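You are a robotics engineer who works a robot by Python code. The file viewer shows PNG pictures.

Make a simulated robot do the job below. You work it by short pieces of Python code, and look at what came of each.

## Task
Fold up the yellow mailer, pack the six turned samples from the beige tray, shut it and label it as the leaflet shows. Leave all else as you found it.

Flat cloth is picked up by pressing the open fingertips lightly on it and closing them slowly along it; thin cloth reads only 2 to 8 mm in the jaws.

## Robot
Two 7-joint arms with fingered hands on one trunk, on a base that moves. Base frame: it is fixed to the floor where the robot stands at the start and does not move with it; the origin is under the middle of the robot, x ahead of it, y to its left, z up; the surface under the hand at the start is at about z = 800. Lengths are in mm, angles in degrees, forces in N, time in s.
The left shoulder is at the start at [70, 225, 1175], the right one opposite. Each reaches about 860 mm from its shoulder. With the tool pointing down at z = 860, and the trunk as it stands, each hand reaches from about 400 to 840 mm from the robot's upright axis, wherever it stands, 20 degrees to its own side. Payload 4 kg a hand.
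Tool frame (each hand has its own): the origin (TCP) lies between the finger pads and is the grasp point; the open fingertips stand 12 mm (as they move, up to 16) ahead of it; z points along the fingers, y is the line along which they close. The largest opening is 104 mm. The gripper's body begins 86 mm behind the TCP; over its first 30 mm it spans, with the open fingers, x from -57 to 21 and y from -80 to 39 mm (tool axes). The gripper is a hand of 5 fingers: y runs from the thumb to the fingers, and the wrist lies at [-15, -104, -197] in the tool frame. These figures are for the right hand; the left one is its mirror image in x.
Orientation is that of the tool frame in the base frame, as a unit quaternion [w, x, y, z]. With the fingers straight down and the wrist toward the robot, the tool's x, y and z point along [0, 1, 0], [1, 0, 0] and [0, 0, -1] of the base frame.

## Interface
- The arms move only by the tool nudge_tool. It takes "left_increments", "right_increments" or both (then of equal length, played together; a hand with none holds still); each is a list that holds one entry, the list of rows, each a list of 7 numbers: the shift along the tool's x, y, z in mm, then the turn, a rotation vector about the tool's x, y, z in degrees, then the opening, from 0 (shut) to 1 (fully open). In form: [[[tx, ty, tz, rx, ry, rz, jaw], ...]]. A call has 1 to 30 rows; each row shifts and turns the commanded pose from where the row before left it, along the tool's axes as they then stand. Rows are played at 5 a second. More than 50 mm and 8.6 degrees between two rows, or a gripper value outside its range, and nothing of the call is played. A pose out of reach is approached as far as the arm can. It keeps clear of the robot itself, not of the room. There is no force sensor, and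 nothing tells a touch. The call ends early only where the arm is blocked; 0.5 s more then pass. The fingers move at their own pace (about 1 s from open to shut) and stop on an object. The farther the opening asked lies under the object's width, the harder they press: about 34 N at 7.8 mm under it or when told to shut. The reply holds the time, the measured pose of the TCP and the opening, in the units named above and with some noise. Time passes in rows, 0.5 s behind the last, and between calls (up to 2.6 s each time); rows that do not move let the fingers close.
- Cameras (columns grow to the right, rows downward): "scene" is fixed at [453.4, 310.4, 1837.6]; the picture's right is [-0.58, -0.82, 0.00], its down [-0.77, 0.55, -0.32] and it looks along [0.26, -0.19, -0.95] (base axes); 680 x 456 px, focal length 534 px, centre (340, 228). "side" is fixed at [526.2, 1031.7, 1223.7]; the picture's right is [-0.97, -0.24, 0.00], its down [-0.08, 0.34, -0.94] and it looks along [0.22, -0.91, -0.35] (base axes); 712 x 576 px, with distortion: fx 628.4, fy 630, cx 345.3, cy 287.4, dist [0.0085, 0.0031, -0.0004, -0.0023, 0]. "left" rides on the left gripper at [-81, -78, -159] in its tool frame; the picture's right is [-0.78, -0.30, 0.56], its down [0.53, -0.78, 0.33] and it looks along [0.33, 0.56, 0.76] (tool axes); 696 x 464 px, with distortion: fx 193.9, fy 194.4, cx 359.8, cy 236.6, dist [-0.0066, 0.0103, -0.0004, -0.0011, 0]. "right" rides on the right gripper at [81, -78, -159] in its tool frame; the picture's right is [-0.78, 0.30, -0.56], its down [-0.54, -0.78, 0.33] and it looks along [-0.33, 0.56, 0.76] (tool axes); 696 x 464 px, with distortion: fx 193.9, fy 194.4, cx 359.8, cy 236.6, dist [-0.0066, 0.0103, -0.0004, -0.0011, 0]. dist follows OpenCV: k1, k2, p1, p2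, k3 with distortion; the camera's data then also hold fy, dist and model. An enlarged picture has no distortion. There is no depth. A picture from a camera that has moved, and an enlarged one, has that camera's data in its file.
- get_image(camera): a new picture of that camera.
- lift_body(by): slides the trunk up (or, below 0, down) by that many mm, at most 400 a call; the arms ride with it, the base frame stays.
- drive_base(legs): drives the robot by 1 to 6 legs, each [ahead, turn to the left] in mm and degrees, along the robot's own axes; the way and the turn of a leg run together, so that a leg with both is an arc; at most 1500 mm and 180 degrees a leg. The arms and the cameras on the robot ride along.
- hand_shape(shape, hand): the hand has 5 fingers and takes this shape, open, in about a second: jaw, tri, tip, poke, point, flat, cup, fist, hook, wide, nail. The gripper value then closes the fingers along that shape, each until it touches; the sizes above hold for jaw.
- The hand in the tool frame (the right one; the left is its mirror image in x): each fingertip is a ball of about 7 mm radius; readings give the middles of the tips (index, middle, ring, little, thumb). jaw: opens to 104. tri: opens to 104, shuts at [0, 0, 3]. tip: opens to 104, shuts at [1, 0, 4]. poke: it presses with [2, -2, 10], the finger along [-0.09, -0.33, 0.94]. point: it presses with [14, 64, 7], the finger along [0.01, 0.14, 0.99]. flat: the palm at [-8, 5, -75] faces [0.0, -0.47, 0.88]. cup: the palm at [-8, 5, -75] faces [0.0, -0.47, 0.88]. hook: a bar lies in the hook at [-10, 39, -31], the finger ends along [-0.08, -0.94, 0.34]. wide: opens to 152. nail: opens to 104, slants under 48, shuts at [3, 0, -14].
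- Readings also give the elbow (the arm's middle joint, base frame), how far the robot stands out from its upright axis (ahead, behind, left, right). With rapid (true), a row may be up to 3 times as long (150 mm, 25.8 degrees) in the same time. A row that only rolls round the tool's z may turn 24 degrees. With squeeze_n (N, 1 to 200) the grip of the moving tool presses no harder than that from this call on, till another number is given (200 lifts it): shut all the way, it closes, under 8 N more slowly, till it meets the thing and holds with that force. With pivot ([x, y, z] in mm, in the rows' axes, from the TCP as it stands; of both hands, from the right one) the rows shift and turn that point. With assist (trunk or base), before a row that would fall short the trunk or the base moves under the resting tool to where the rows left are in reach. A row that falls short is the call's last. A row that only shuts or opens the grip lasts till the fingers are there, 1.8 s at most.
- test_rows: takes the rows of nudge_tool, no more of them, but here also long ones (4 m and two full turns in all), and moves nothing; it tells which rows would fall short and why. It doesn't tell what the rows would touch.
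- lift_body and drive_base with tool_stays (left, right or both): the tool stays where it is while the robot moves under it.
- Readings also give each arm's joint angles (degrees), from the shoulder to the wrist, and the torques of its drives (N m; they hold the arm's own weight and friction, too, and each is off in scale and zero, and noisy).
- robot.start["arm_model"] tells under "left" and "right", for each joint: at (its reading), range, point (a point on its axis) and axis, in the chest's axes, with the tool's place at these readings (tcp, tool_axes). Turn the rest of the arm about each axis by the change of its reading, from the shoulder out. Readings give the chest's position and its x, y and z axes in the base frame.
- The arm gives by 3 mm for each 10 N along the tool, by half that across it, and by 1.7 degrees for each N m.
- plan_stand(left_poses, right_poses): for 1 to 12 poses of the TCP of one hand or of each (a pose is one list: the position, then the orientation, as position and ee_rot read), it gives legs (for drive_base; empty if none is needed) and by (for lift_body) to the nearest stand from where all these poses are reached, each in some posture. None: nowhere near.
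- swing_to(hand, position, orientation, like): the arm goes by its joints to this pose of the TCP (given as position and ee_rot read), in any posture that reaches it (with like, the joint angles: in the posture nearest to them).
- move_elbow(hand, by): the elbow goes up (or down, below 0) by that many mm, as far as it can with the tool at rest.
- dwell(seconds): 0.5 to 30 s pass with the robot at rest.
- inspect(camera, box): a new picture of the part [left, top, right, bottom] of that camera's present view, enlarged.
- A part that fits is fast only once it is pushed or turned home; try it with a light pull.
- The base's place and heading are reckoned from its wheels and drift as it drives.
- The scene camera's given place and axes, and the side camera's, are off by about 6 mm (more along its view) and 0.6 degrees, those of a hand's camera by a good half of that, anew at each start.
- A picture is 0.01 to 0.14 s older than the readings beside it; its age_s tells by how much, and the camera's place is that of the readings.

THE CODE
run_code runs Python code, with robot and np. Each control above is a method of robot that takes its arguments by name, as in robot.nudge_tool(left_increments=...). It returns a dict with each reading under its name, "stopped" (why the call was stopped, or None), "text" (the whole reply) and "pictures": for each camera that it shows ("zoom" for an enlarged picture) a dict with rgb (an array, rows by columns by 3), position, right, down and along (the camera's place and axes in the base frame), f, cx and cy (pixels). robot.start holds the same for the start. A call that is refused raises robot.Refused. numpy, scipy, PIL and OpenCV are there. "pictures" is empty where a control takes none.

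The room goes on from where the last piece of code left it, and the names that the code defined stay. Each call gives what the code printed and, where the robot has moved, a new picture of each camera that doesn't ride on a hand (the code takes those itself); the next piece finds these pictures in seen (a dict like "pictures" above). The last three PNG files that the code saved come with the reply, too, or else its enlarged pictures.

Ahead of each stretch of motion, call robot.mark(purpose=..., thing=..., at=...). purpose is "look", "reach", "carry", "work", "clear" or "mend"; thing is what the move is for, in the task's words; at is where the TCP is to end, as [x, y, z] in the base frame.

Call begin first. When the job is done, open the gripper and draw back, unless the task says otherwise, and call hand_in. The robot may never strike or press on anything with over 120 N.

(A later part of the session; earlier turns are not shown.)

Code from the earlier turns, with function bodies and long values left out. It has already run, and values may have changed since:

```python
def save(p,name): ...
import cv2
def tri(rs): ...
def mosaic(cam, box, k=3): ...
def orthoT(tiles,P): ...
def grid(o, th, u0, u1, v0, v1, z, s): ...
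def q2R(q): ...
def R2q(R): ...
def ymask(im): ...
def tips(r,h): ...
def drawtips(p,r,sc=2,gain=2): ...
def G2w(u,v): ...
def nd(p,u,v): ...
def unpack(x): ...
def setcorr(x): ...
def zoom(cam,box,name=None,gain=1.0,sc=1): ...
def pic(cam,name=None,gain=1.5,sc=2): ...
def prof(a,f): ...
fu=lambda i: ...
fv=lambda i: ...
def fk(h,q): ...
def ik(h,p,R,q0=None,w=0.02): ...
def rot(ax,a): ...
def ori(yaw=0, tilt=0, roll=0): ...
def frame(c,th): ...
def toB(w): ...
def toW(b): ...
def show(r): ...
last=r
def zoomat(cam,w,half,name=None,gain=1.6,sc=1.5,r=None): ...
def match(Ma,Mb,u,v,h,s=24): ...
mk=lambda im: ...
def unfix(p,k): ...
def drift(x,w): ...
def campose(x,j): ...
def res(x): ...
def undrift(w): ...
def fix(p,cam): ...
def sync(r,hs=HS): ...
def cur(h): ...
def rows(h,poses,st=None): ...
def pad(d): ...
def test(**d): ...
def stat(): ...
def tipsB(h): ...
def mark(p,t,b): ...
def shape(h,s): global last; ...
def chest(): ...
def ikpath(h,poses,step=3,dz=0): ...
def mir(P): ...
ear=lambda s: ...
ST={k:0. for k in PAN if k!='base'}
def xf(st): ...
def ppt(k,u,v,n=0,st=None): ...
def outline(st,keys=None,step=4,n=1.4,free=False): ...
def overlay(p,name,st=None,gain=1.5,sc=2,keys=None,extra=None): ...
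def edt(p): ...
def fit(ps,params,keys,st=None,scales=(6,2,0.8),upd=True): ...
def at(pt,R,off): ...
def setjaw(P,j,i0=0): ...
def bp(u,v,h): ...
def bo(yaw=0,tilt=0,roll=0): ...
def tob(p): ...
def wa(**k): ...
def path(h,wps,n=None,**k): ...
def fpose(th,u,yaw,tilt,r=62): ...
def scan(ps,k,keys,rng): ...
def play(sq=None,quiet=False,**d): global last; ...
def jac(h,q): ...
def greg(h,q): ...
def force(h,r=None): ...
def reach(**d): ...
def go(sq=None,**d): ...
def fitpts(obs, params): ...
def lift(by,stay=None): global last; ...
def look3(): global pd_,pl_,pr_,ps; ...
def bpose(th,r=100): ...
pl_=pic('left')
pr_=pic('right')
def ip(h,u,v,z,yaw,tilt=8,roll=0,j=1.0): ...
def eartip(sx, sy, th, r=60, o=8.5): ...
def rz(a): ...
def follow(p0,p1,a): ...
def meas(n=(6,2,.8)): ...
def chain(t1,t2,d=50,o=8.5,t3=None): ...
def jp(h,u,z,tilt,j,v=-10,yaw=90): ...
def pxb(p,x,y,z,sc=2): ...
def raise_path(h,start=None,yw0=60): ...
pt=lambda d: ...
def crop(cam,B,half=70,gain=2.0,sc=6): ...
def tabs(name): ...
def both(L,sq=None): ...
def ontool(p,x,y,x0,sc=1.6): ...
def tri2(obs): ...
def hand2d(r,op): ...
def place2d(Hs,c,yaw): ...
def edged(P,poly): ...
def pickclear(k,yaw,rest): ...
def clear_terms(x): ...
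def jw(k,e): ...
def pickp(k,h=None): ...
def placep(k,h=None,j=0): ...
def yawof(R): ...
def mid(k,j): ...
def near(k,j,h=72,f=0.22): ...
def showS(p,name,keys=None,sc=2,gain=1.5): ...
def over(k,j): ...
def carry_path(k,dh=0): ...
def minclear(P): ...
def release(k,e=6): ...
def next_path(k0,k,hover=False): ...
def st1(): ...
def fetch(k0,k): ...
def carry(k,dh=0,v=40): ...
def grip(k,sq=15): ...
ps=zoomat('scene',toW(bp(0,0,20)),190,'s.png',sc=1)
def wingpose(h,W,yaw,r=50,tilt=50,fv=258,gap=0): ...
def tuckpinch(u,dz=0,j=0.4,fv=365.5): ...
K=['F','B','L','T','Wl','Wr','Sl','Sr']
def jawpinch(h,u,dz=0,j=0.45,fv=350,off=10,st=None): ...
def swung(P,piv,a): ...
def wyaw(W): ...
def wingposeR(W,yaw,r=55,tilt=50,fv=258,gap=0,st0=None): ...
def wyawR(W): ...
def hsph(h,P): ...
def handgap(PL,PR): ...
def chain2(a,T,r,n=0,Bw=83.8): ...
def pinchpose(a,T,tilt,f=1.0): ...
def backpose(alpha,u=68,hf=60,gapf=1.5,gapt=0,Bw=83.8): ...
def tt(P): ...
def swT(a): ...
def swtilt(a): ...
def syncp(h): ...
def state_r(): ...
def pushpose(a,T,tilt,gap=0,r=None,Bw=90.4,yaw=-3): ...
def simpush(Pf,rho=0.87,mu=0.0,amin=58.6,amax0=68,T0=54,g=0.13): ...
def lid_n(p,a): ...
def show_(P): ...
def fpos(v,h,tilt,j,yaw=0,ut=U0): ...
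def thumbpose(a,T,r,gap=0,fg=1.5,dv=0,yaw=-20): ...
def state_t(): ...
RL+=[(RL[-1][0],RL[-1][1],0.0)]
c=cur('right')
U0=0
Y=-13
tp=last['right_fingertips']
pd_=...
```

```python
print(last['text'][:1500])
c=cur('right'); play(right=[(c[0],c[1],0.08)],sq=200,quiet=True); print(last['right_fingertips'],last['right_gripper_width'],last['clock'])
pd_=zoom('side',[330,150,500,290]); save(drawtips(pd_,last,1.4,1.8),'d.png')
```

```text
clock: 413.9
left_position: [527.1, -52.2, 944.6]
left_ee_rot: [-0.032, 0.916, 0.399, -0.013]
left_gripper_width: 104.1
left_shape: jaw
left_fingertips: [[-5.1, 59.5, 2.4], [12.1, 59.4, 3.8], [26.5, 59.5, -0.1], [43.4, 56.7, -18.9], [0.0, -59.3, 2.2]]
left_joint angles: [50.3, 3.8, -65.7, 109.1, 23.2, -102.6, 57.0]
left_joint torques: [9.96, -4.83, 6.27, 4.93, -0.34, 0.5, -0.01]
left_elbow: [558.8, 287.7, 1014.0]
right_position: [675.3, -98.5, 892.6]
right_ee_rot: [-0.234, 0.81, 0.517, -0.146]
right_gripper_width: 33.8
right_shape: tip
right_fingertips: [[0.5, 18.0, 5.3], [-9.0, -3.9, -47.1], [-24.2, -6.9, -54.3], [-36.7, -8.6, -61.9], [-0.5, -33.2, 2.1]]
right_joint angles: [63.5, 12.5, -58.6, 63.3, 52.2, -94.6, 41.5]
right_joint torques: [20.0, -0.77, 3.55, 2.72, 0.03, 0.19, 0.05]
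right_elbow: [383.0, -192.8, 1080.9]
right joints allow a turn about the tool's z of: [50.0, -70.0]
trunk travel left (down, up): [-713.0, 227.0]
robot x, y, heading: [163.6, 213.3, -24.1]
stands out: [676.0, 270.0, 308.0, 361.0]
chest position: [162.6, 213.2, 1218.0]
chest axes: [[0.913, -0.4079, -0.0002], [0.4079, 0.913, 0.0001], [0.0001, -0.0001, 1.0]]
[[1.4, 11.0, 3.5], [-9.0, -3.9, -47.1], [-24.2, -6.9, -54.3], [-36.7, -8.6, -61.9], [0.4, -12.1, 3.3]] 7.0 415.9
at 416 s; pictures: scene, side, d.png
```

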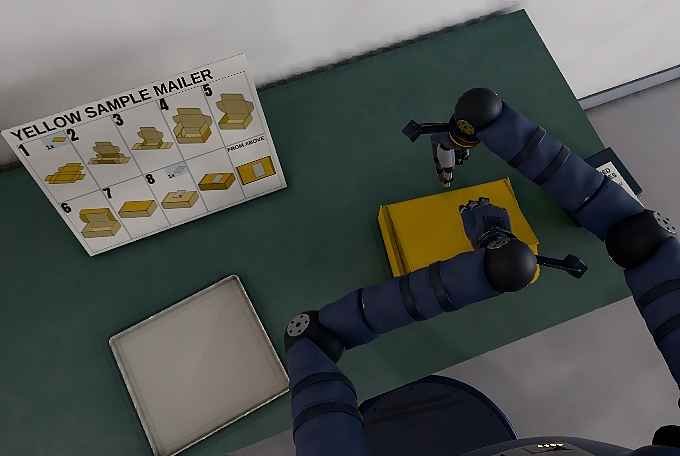

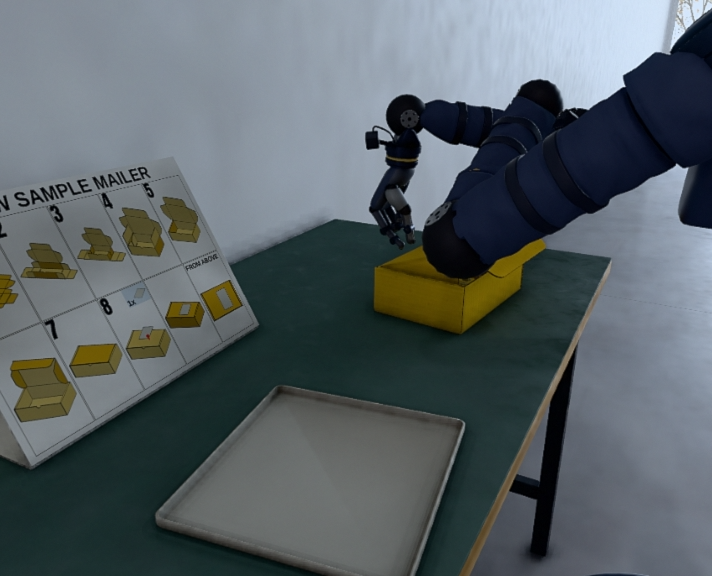

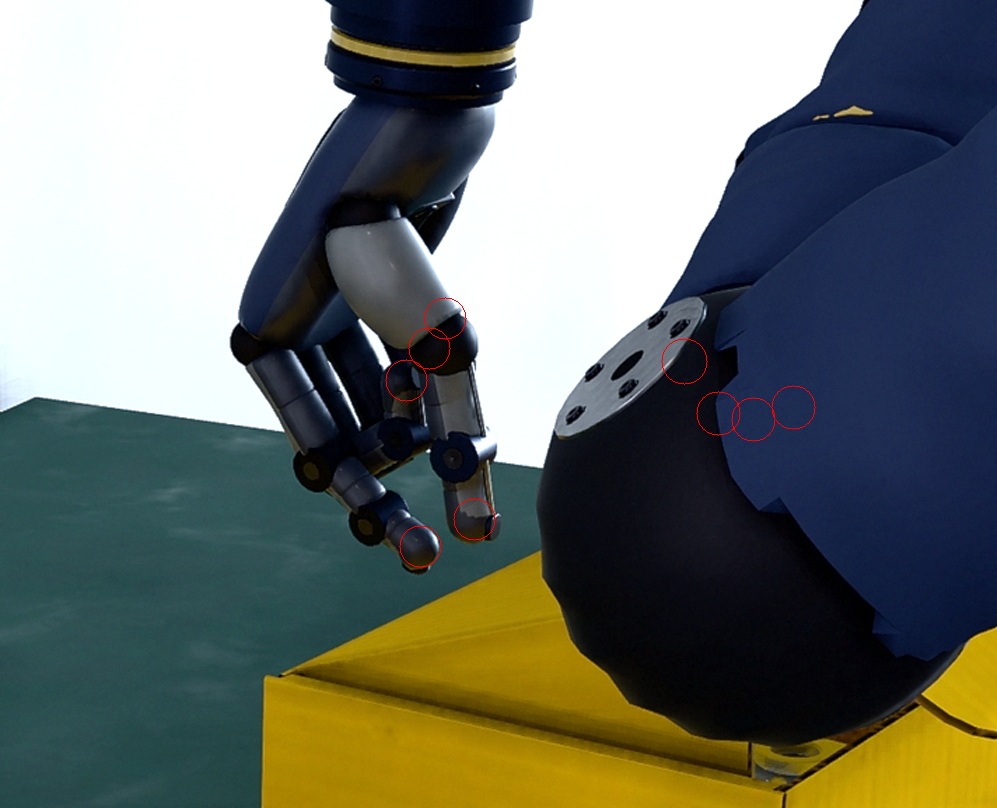

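```python
syncp('left'); syncp('right'); U0=0; Y=-13
RB=path('right',[(bp(U0,111,76),bo(0,-31),0.08),(bp(U0,110,60),bo(0,-31),0.08),(bp(U0,105.5,50),bo(0,-31),0.08)],v=14)
PL=path('left',[thumbpose(69,51,49,gap=3,fg=3,yaw=Y)],n=len(RB))
show_(PL); go(left=PL,right=RB)
pd_=zoom('side',[330,150,600,370]); save(drawtips(pd_,last,1.4,1.6),'d.png'); pz=zoomat('right',toW(bp(0,85,65)),70); save(drawtips(pz,last,1.3,1.6),'r.png')
pz=zoomat('left',toW(tipsB('left')[4]),60); save(drawtips(pz,last,1.3,1.3),'l.png'); state_t()
```

```text
[ 17 -53 143] tilt -2.9 thumb [-109.  144.] fing [  3. 137.]
[ 16 -54 138] tilt -1.5 thumb [-111.  138.] fing [  2. 133.]
[ 15 -56 133] tilt -0.0 thumb [-113.  132.] fing [  1. 130.]
[ 14 -57 129] tilt 1.4 thumb [-115.  125.] fing [  0. 127.]
[ 13 -58 126] tilt 2.1 thumb [-116.  122.] fing [ -0. 125.]
t 418.1 chest z 1218.3
left [ 65.3 -14.3 125.8] err [-0.6 -1.5 -0.5] rot [-0.3  0.  -0.3] w 104.1 q [  50    6  -73  112   15 -102   68] elb [-244. -166.  212.]
   tips [[-5.1, 59.5, 2.4], [12.1, 59.4, 3.8], [26.5, 59.5, -0.1], [43.4, 56.7, -18.9], [0.0, -59.3, 2.2]]
right [ 25.7 147.3  49.1] err [-1.   1.2 -0.9] rot [-0.2 -0.   0.1] w 7.4 q [ 61  11 -60  58  50 -88  38] elb [257. -58. 271.]
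   tips [[1.4, 11.0, 3.5], [-9.0, -3.9, -47.1], [-24.2, -6.9, -54.3], [-36.7, -8.6, -61.9], [0.4, -12.1, 3.3]]
a 69.0 T 51 thumb [  -1.  -116.7  121.7] r 49.8 n 11.5 tuck tip [-131.   100.2] fingers n [np.float64(12.6), np.float64(12.7), np.float64(17.5)] R thumb [-1.1 94.7 52.5]
at 418 s; pictures: scene, side, d.png, r.png, l.png
```

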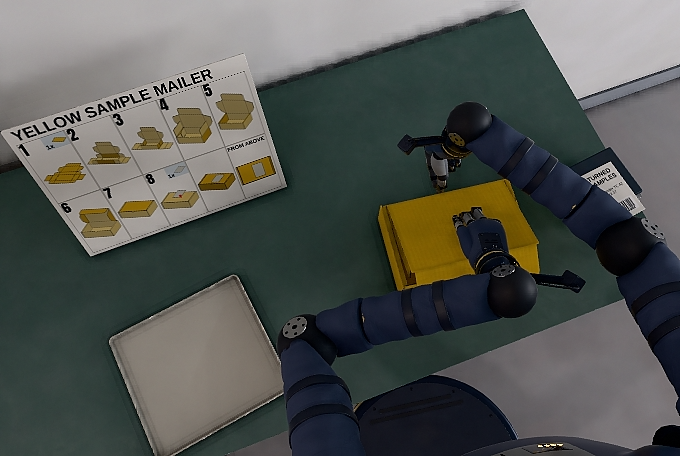

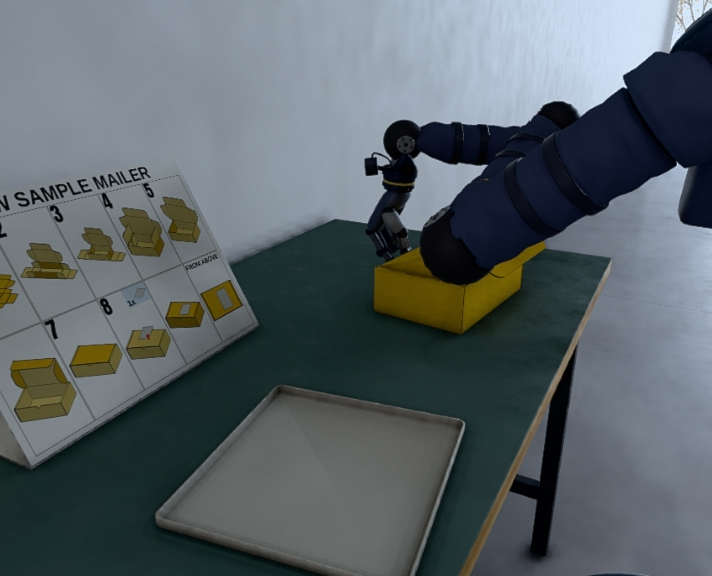

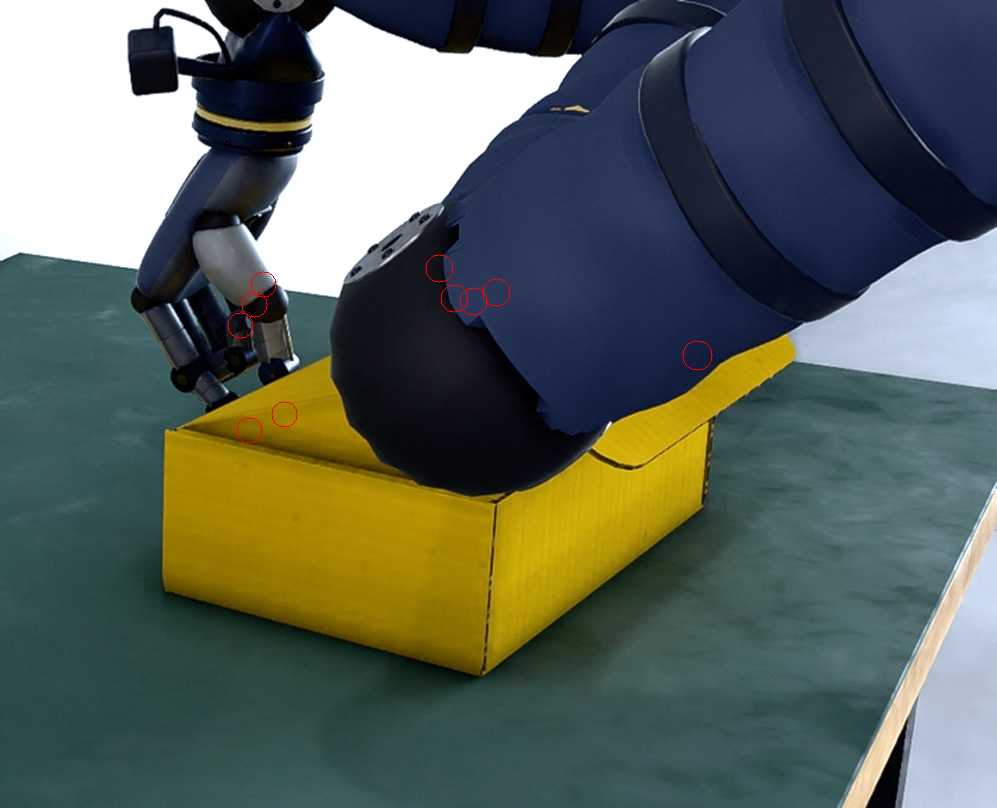

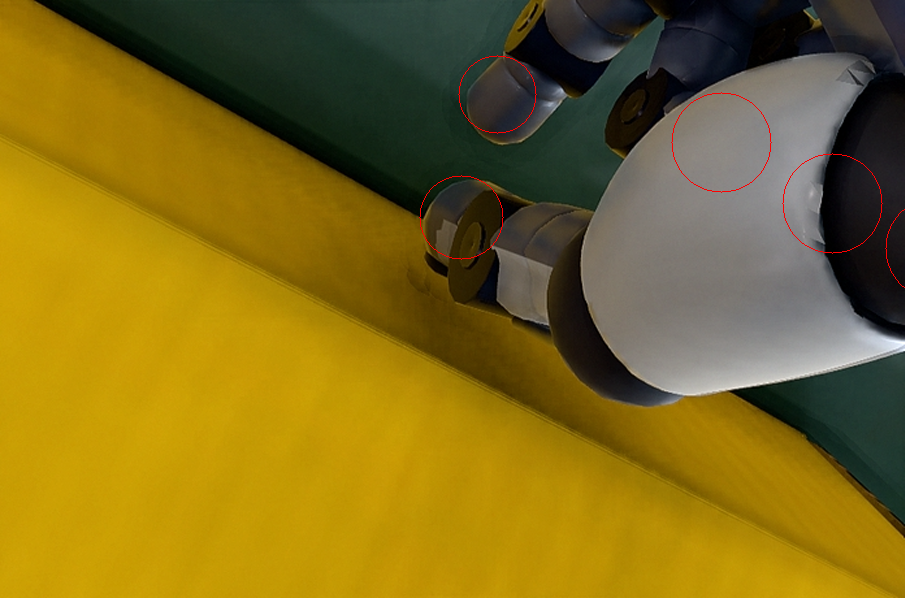

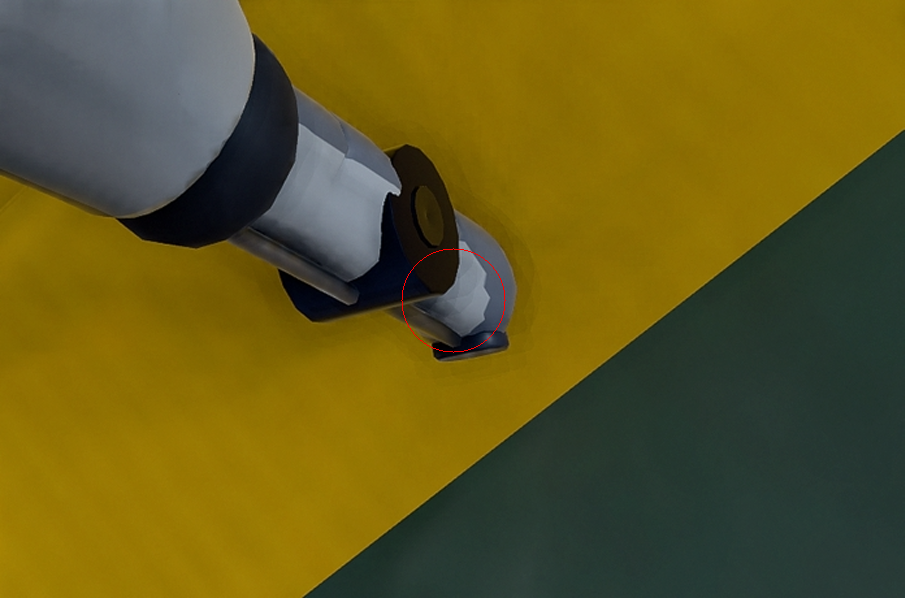

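```python
def rr_(a,T): return 49-7.2*np.radians(a+T-120)*0.85
PU=[thumbpose(a,T,rr_(a,T),fg=4,dv=dv,yaw=Y) for a,T,dv in [(69,52,0),(69.5,60,1),(70,69,2),(69.5,78,3),(67,85,4),(63.5,91,4.5),(60,96,5),(58,100,5),(57.5,103,5)]]
show_(PU); mark('work','tuck flap',PU[-1][0]); go(left=PU)
look3(); pd_=zoom('side',[330,150,600,370]); S6=dict(ST); ST.update(L=57.5,T=100,dv=ST['dv']+4)
st=fit([ps,pl_,pr_,pd_],['du','dv','yaw'],['base','F','Sl','Sr'],scales=(4,2,.8))
st=fit([ps,pl_,pr_,pd_],['B','L','T'],['B','L','T','Wl'],scales=(8,3,.8))
state_t()
overlay(ps,'s.png',keys=K); overlay(pl_,'l.png',keys=K); overlay(pd_,'d.png',keys=K,sc=1.4)
```

```text
[ 13 -56 125] tilt 3.9 thumb [-114.  119.] fing [  2. 125.]
[ 13 -52 120] tilt 6.5 thumb [-109.  111.] fing [  6. 123.]
[ 13 -47 115] tilt 8.9 thumb [-104.  104.] fing [ 11. 121.]
[ 13 -40 113] tilt 9.7 thumb [-97. 101.] fing [ 17. 120.]
[ 13 -33 116] tilt 8.1 thumb [-90. 106.] fing [ 24. 121.]
[ 13 -26 121] tilt 5.2 thumb [-84. 114.] fing [ 31. 123.]
[ 13 -20 126] tilt 2.0 thumb [-78. 122.] fing [ 38. 124.]
[ 13 -15 128] tilt 0.1 thumb [-73. 126.] fing [ 42. 124.]
[ 13 -13 127] tilt -0.6 thumb [-71. 126.] fing [ 45. 123.]
t 420.4 chest z 1218.2
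left [ 58.8  28.2 125.3] err [ 0.1 -3.4 -2.1] rot [-0.6  0.3 -0.2] w 104.1 q [ 53   6 -70 104  21 -97  64] elb [-243. -153.  225.]
   tips [[-5.1, 59.5, 2.4], [12.1, 59.4, 3.8], [26.5, 59.5, -0.1], [43.4, 56.7, -18.9], [-0.3, -62.4, 0.8]]
right [ 26.2 147.8  51.6] err [-0.4  1.6  1.6] rot [-0.1  0.   0.1] w 9.5 q [ 62  11 -62  58  51 -88  38] elb [257. -60. 276.]
   tips [[1.4, 11.0, 3.5], [-9.0, -3.9, -47.1], [-24.2, -6.9, -54.3], [-36.7, -8.6, -61.9], [1.2, -8.9, 1.5]]
fit {'du': 39.4, 'dv': 48.1, 'yaw': 9.2} inliers 0.14
fit {'B': 85.8, 'L': 62.1, 'T': 112.5} inliers 0.2
a 57.9 T 112.5 thumb [  2.1 -83.7 125.8] r 43.8 n 28.9 tuck tip [-60.1  92.2] fingers n [np.float64(10.2), np.float64(11.1), np.float64(16.3)] R thumb [ 1.7 92.  54.9]
at 420 s; pictures: scene, side, s.png, l.png, d.png
```

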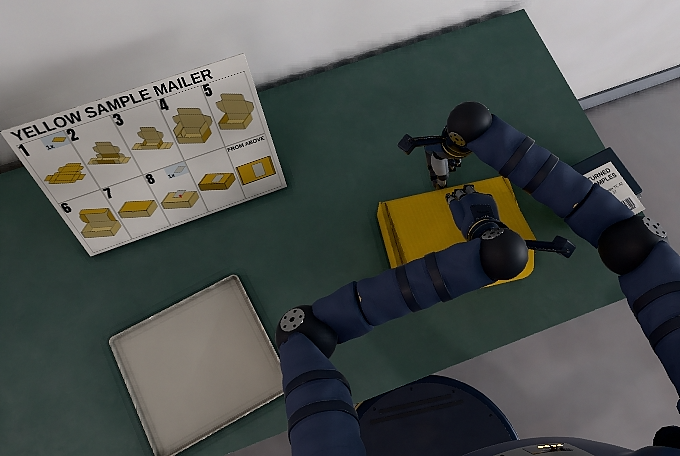

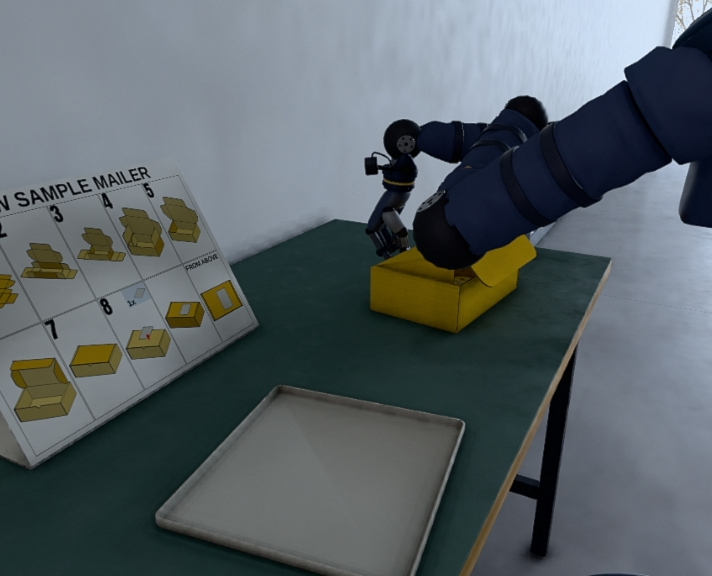

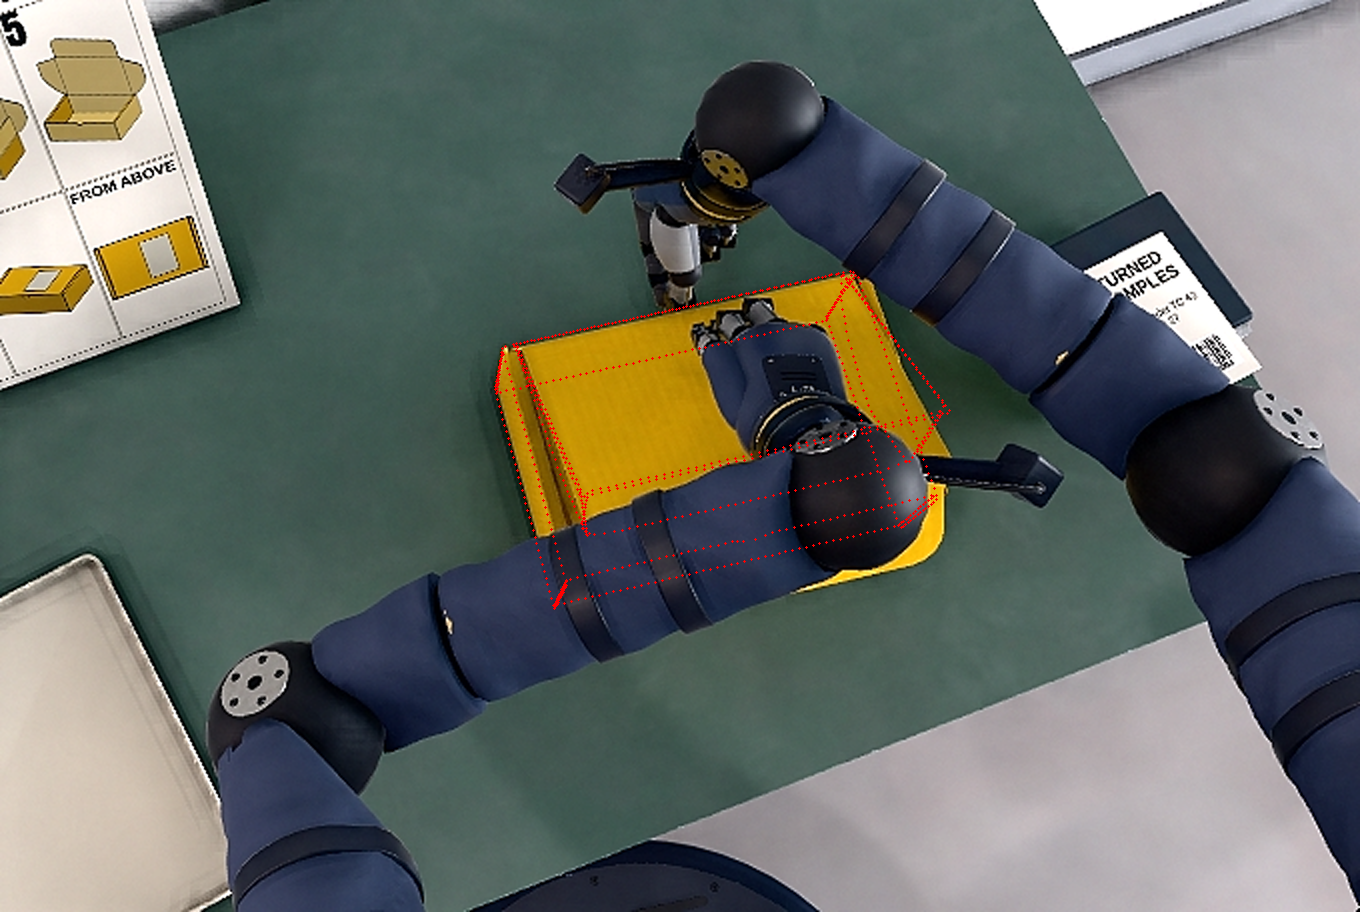

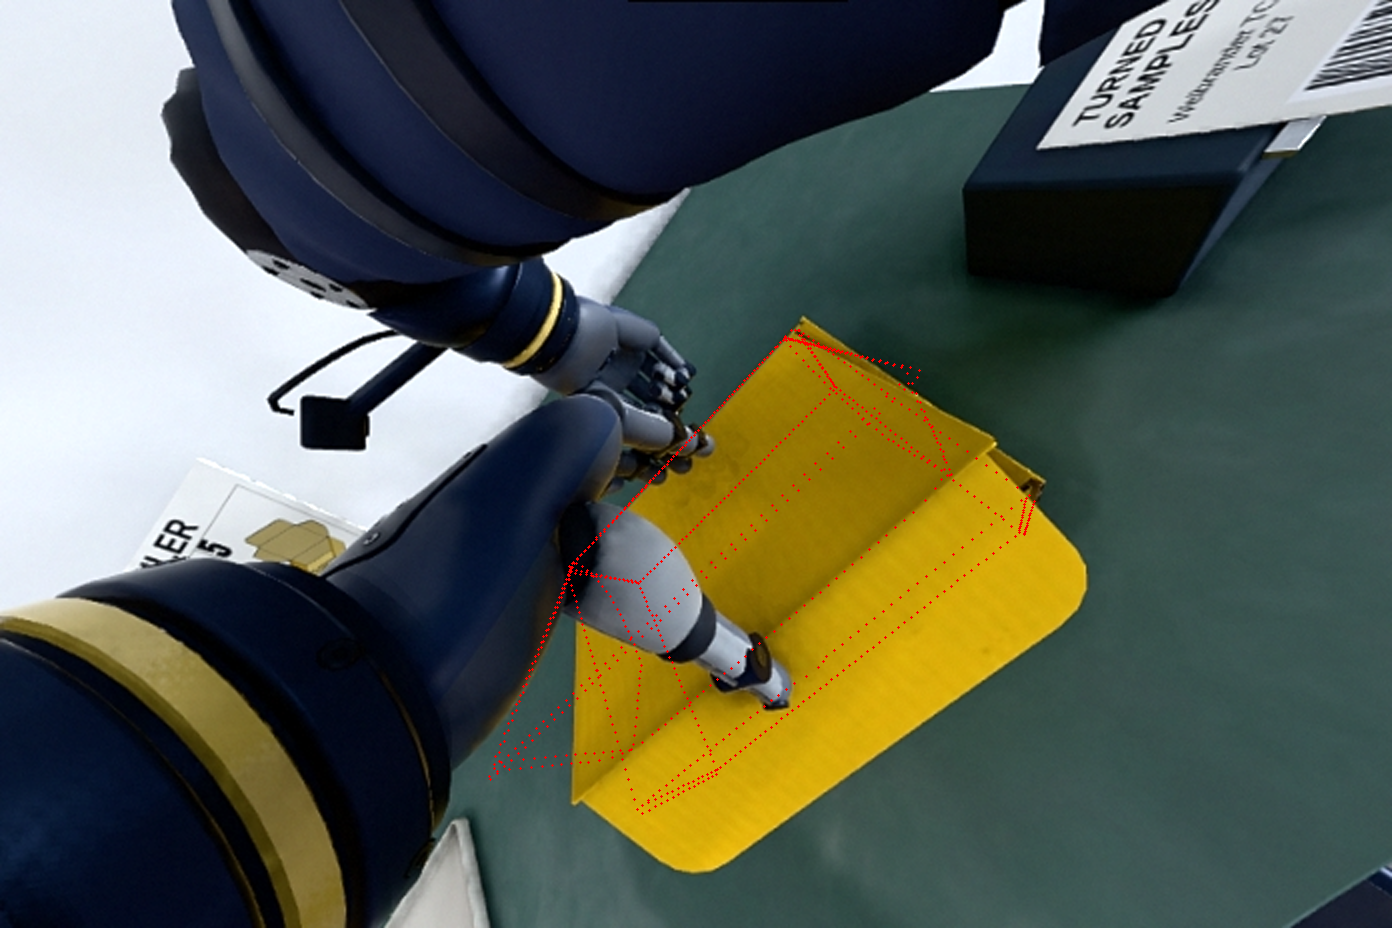

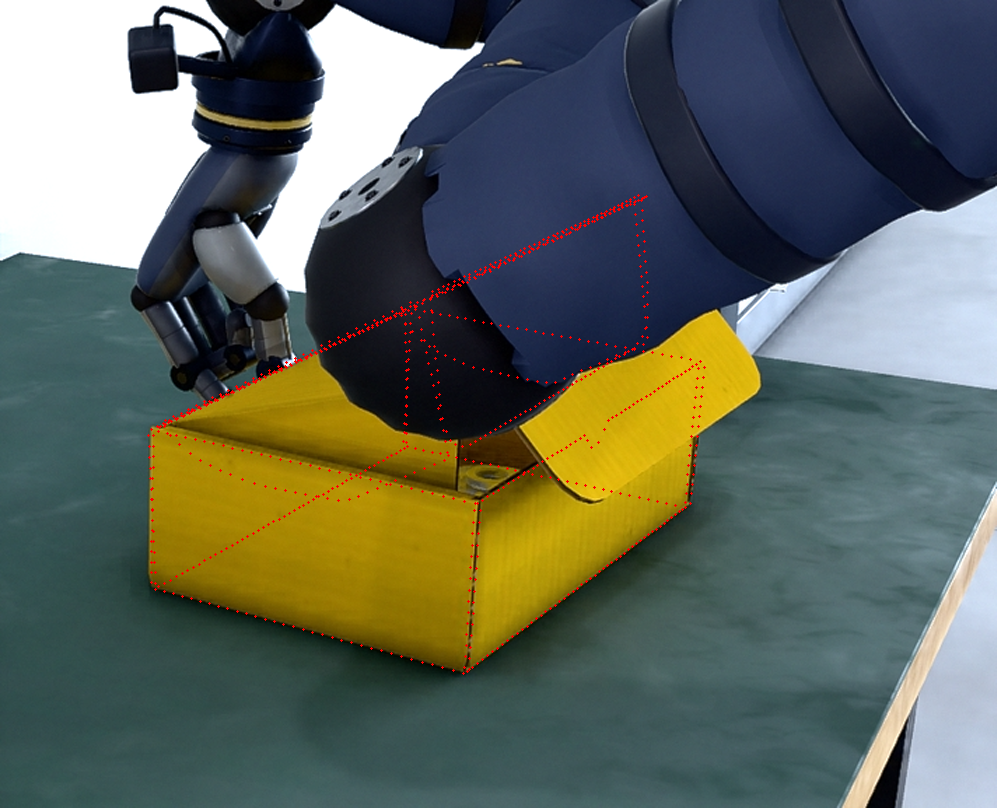

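```python
ST.update(du=41.5,dv=47,yaw=9.2,B=90,L=69,T=52); syncp('left')
def edgepose(v,h,a,fg=0,dv=0,yaw=-13,tmin=-20):
    x=np.array([v+dv,h],float); best=None
    for t in np.arange(tmin,45,0.1):
        R=ori(yaw,t); F=[np.r_[0,x]+R@(np.array(o)-[0,-59.5,2]) for o in ([-5.5,59.5,2.6],[11.5,59.4,3.8],[27,59.5,0])]
        e=abs(min(lid_n(f[1:]-[dv,0],a) for f in F)-9.5-fg)
        if best is None or e<best[0]: best=(e,t)
    R=bo(yaw,best[1]); return (at(bp(U0,x[0],x[1]),R,[0,-59.5,2]),R,1.0)
U0=round(tob(tipsB('right'))[4,0],1); print(U0,tob(tipsB('left'))[4])
PL=path('left',[edgepose(-100,135,66,5,tmin=1),edgepose(-135,124,66,4),edgepose(-151,106,66,4),edgepose(-150,90,66,4)],v=20,w=5)
show_(PL); mark('mend','tuck flap',PL[-1][0]); go(left=PL)
look3(); pd_=zoom('side',[330,150,600,370])
st=fit([ps,pl_,pr_,pd_],['du','dv','yaw'],['base','F','Sl','Sr'],scales=(4,2,.8))
st=fit([ps,pl_,pr_,pd_],['B','L','T'],['B','L','T','Wl'],scales=(8,3,.8))
state_t()
overlay(ps,'s.png',keys=K); overlay(pl_,'l.png',keys=K); overlay(pd_,'d.png',keys=K,sc=1.4)
```

```text
-0.1 [  0.18418739 -82.2074024  125.78086403]
[ 14 -29 132] tilt -0.0 thumb [-87. 130.] fing [ 29. 128.]
[ 13 -44 138] tilt 1.5 thumb [-102.  134.] fing [ 13. 136.]
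[ 13 -64 136] tilt 5.0 thumb [-122.  129.] fing [ -7. 138.]
[ 13 -79 134] tilt 8.6 thumb [-136.  123.] fing [-22. 140.]
[ 13 -87 133] tilt 13.1 thumb [-144.  118.] fing [-31. 143.]
[ 12 -94 132] tilt 17.6 thumb [-149.  112.] fing [-38. 146.]
[ 12 -98 131] tilt 22.0 thumb [-151.  106.] fing [-43. 149.]
[  12 -101  128] tilt 26.5 thumb [-152.  100.] fing [-48. 152.]
[  11 -102  126] tilt 31.0 thumb [-151.   93.] fing [-51. 153.]
[  11 -103  124] tilt 33.2 thumb [-150.   90.] fing [-53. 154.]
t 422.9 chest z 1218.5
left [ 67.6 -52.2 126.5] err [-1.   0.3  2.2] rot [-0.4 -0.  -0.1] w 104.1 q [  46   10  -97  122  -26 -102   83] elb [-263. -189.  189.]
   tips [[-5.1, 59.5, 2.4], [12.1, 59.4, 3.8], [26.5, 59.5, -0.1], [43.4, 56.7, -18.9], [-0.9, -60.0, 2.2]]
right [ 25.6 147.8  51.1] err [-1.   1.7  1.1] rot [-0.2 -0.   0.1] w 9.5 q [ 62  11 -62  58  51 -88  38] elb [257. -60. 276.]
   tips [[1.4, 11.0, 3.5], [-9.0, -3.9, -47.1], [-24.2, -6.9, -54.3], [-36.7, -8.6, -61.9], [0.8, -12.0, 3.2]]
fit {'du': 40.3, 'dv': 43.9, 'yaw': 10.1} inliers 0.14
fit {'B': 86.6, 'L': 73.2, 'T': 52.7} inliers 0.15
a 69.9 T 52.7 thumb [  -0.8 -147.4   92.1] r 93.4 n 9.5 tuck tip [-125.1   95.1] fingers n [np.float64(26.9), np.float64(27.3), np.float64(31.0)] R thumb [ 2.8 93.  54.6]
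at 423 s; pictures: scene, side, s.png, l.png, d.png
```

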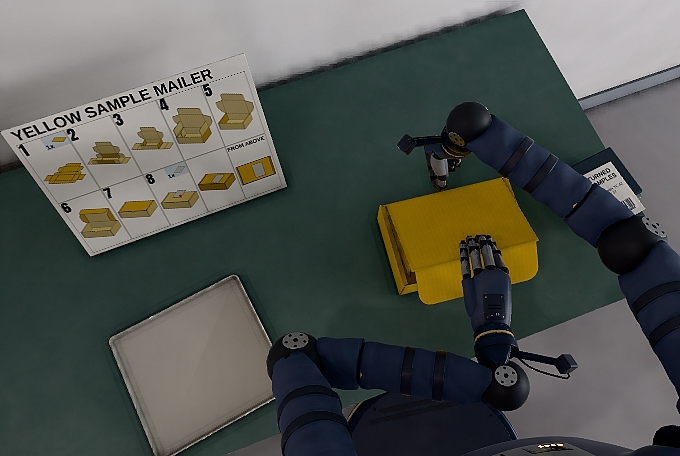

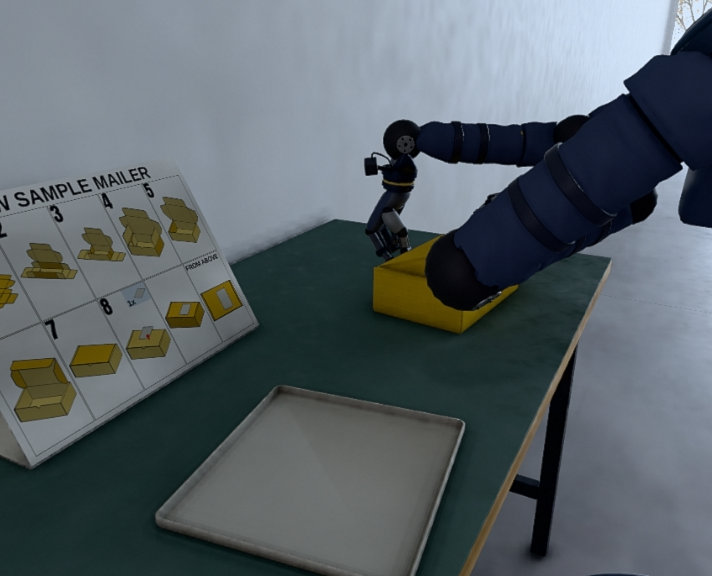

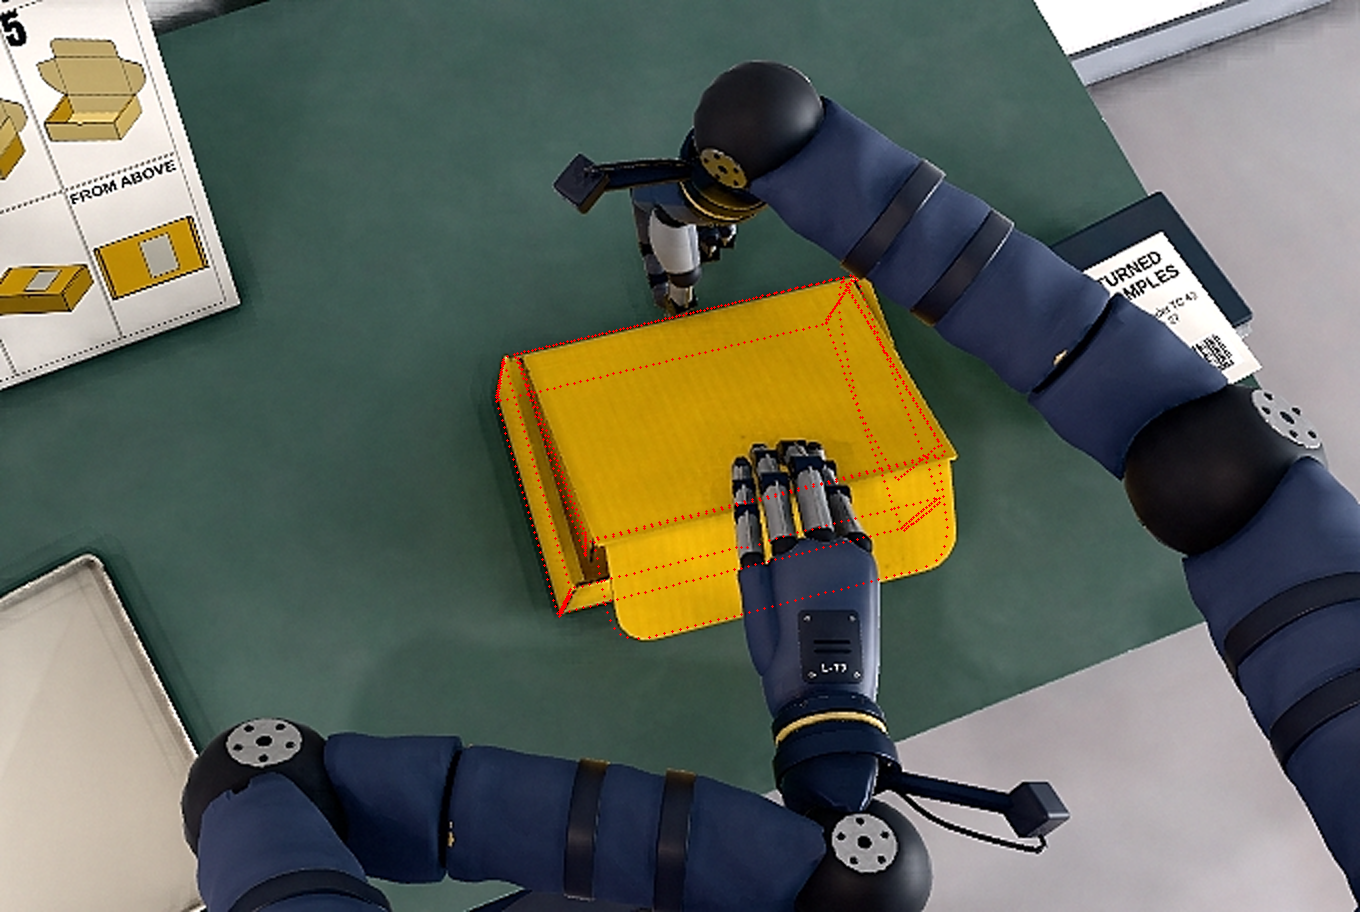

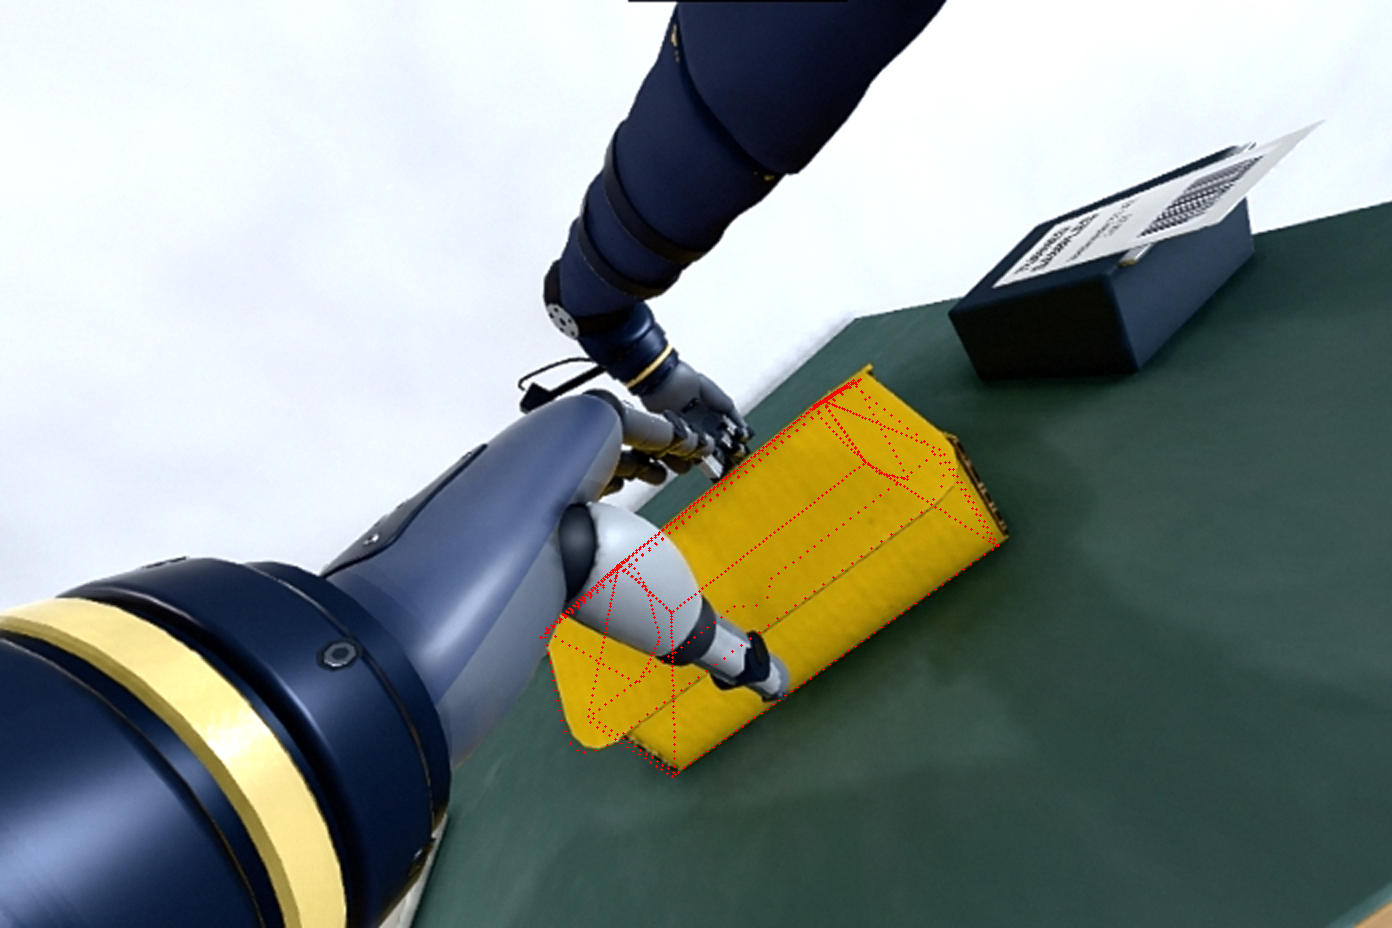

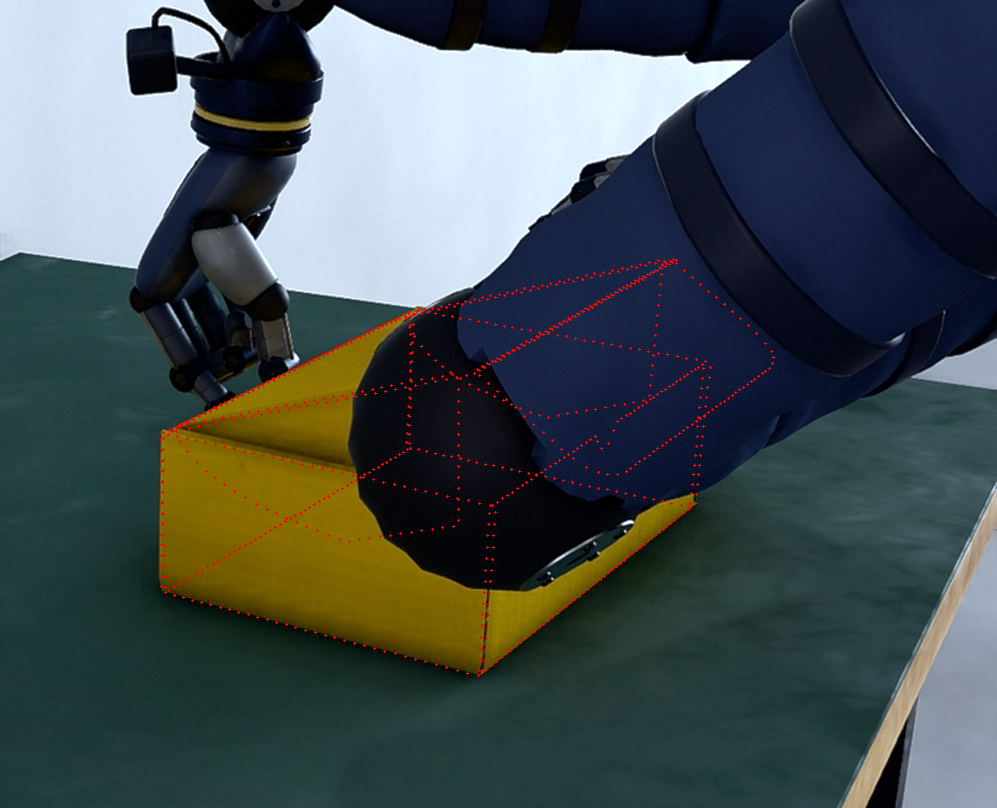

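```python
look3(); state_t(); stat()
K=['base','F','B','L','T','Wl','Wr']
overlay(ps,'a.png',keys=K,sc=1.5); overlay(pd_,'b.png',keys=K,sc=1.5); save(cv2.resize(np.clip(pl_['rgb']*1.5,0,255).astype(np.uint8),None,fx=2,fy=2,interpolation=cv2.INTER_CUBIC),'c.png')
```

```text
a 69.9 T 52.7 thumb [  -0.8 -147.4   92.1] r 93.4 n 9.5 tuck tip [-125.1   95.1] fingers n [np.float64(26.9), np.float64(27.3), np.float64(31.0)] R thumb [ 2.8 93.  54.6]
t 422.9 chest z 1218.5
left [ 67.6 -52.2 126.5] err [-1.   0.3  2.2] rot [-0.4 -0.  -0.1] w 104.1 q [  46   10  -97  122  -26 -102   83] elb [-263. -189.  189.]
   tips [[-5.1, 59.5, 2.4], [12.1, 59.4, 3.8], [26.5, 59.5, -0.1], [43.4, 56.7, -18.9], [-0.9, -60.0, 2.2]]
right [ 25.6 147.8  51.1] err [-1.   1.7  1.1] rot [-0.2 -0.   0.1] w 9.5 q [ 62  11 -62  58  51 -88  38] elb [257. -60. 276.]
   tips [[1.4, 11.0, 3.5], [-9.0, -3.9, -47.1], [-24.2, -6.9, -54.3], [-36.7, -8.6, -61.9], [0.8, -12.0, 3.2]]
at 423 s; pictures: a.png, b.png, c.png
```

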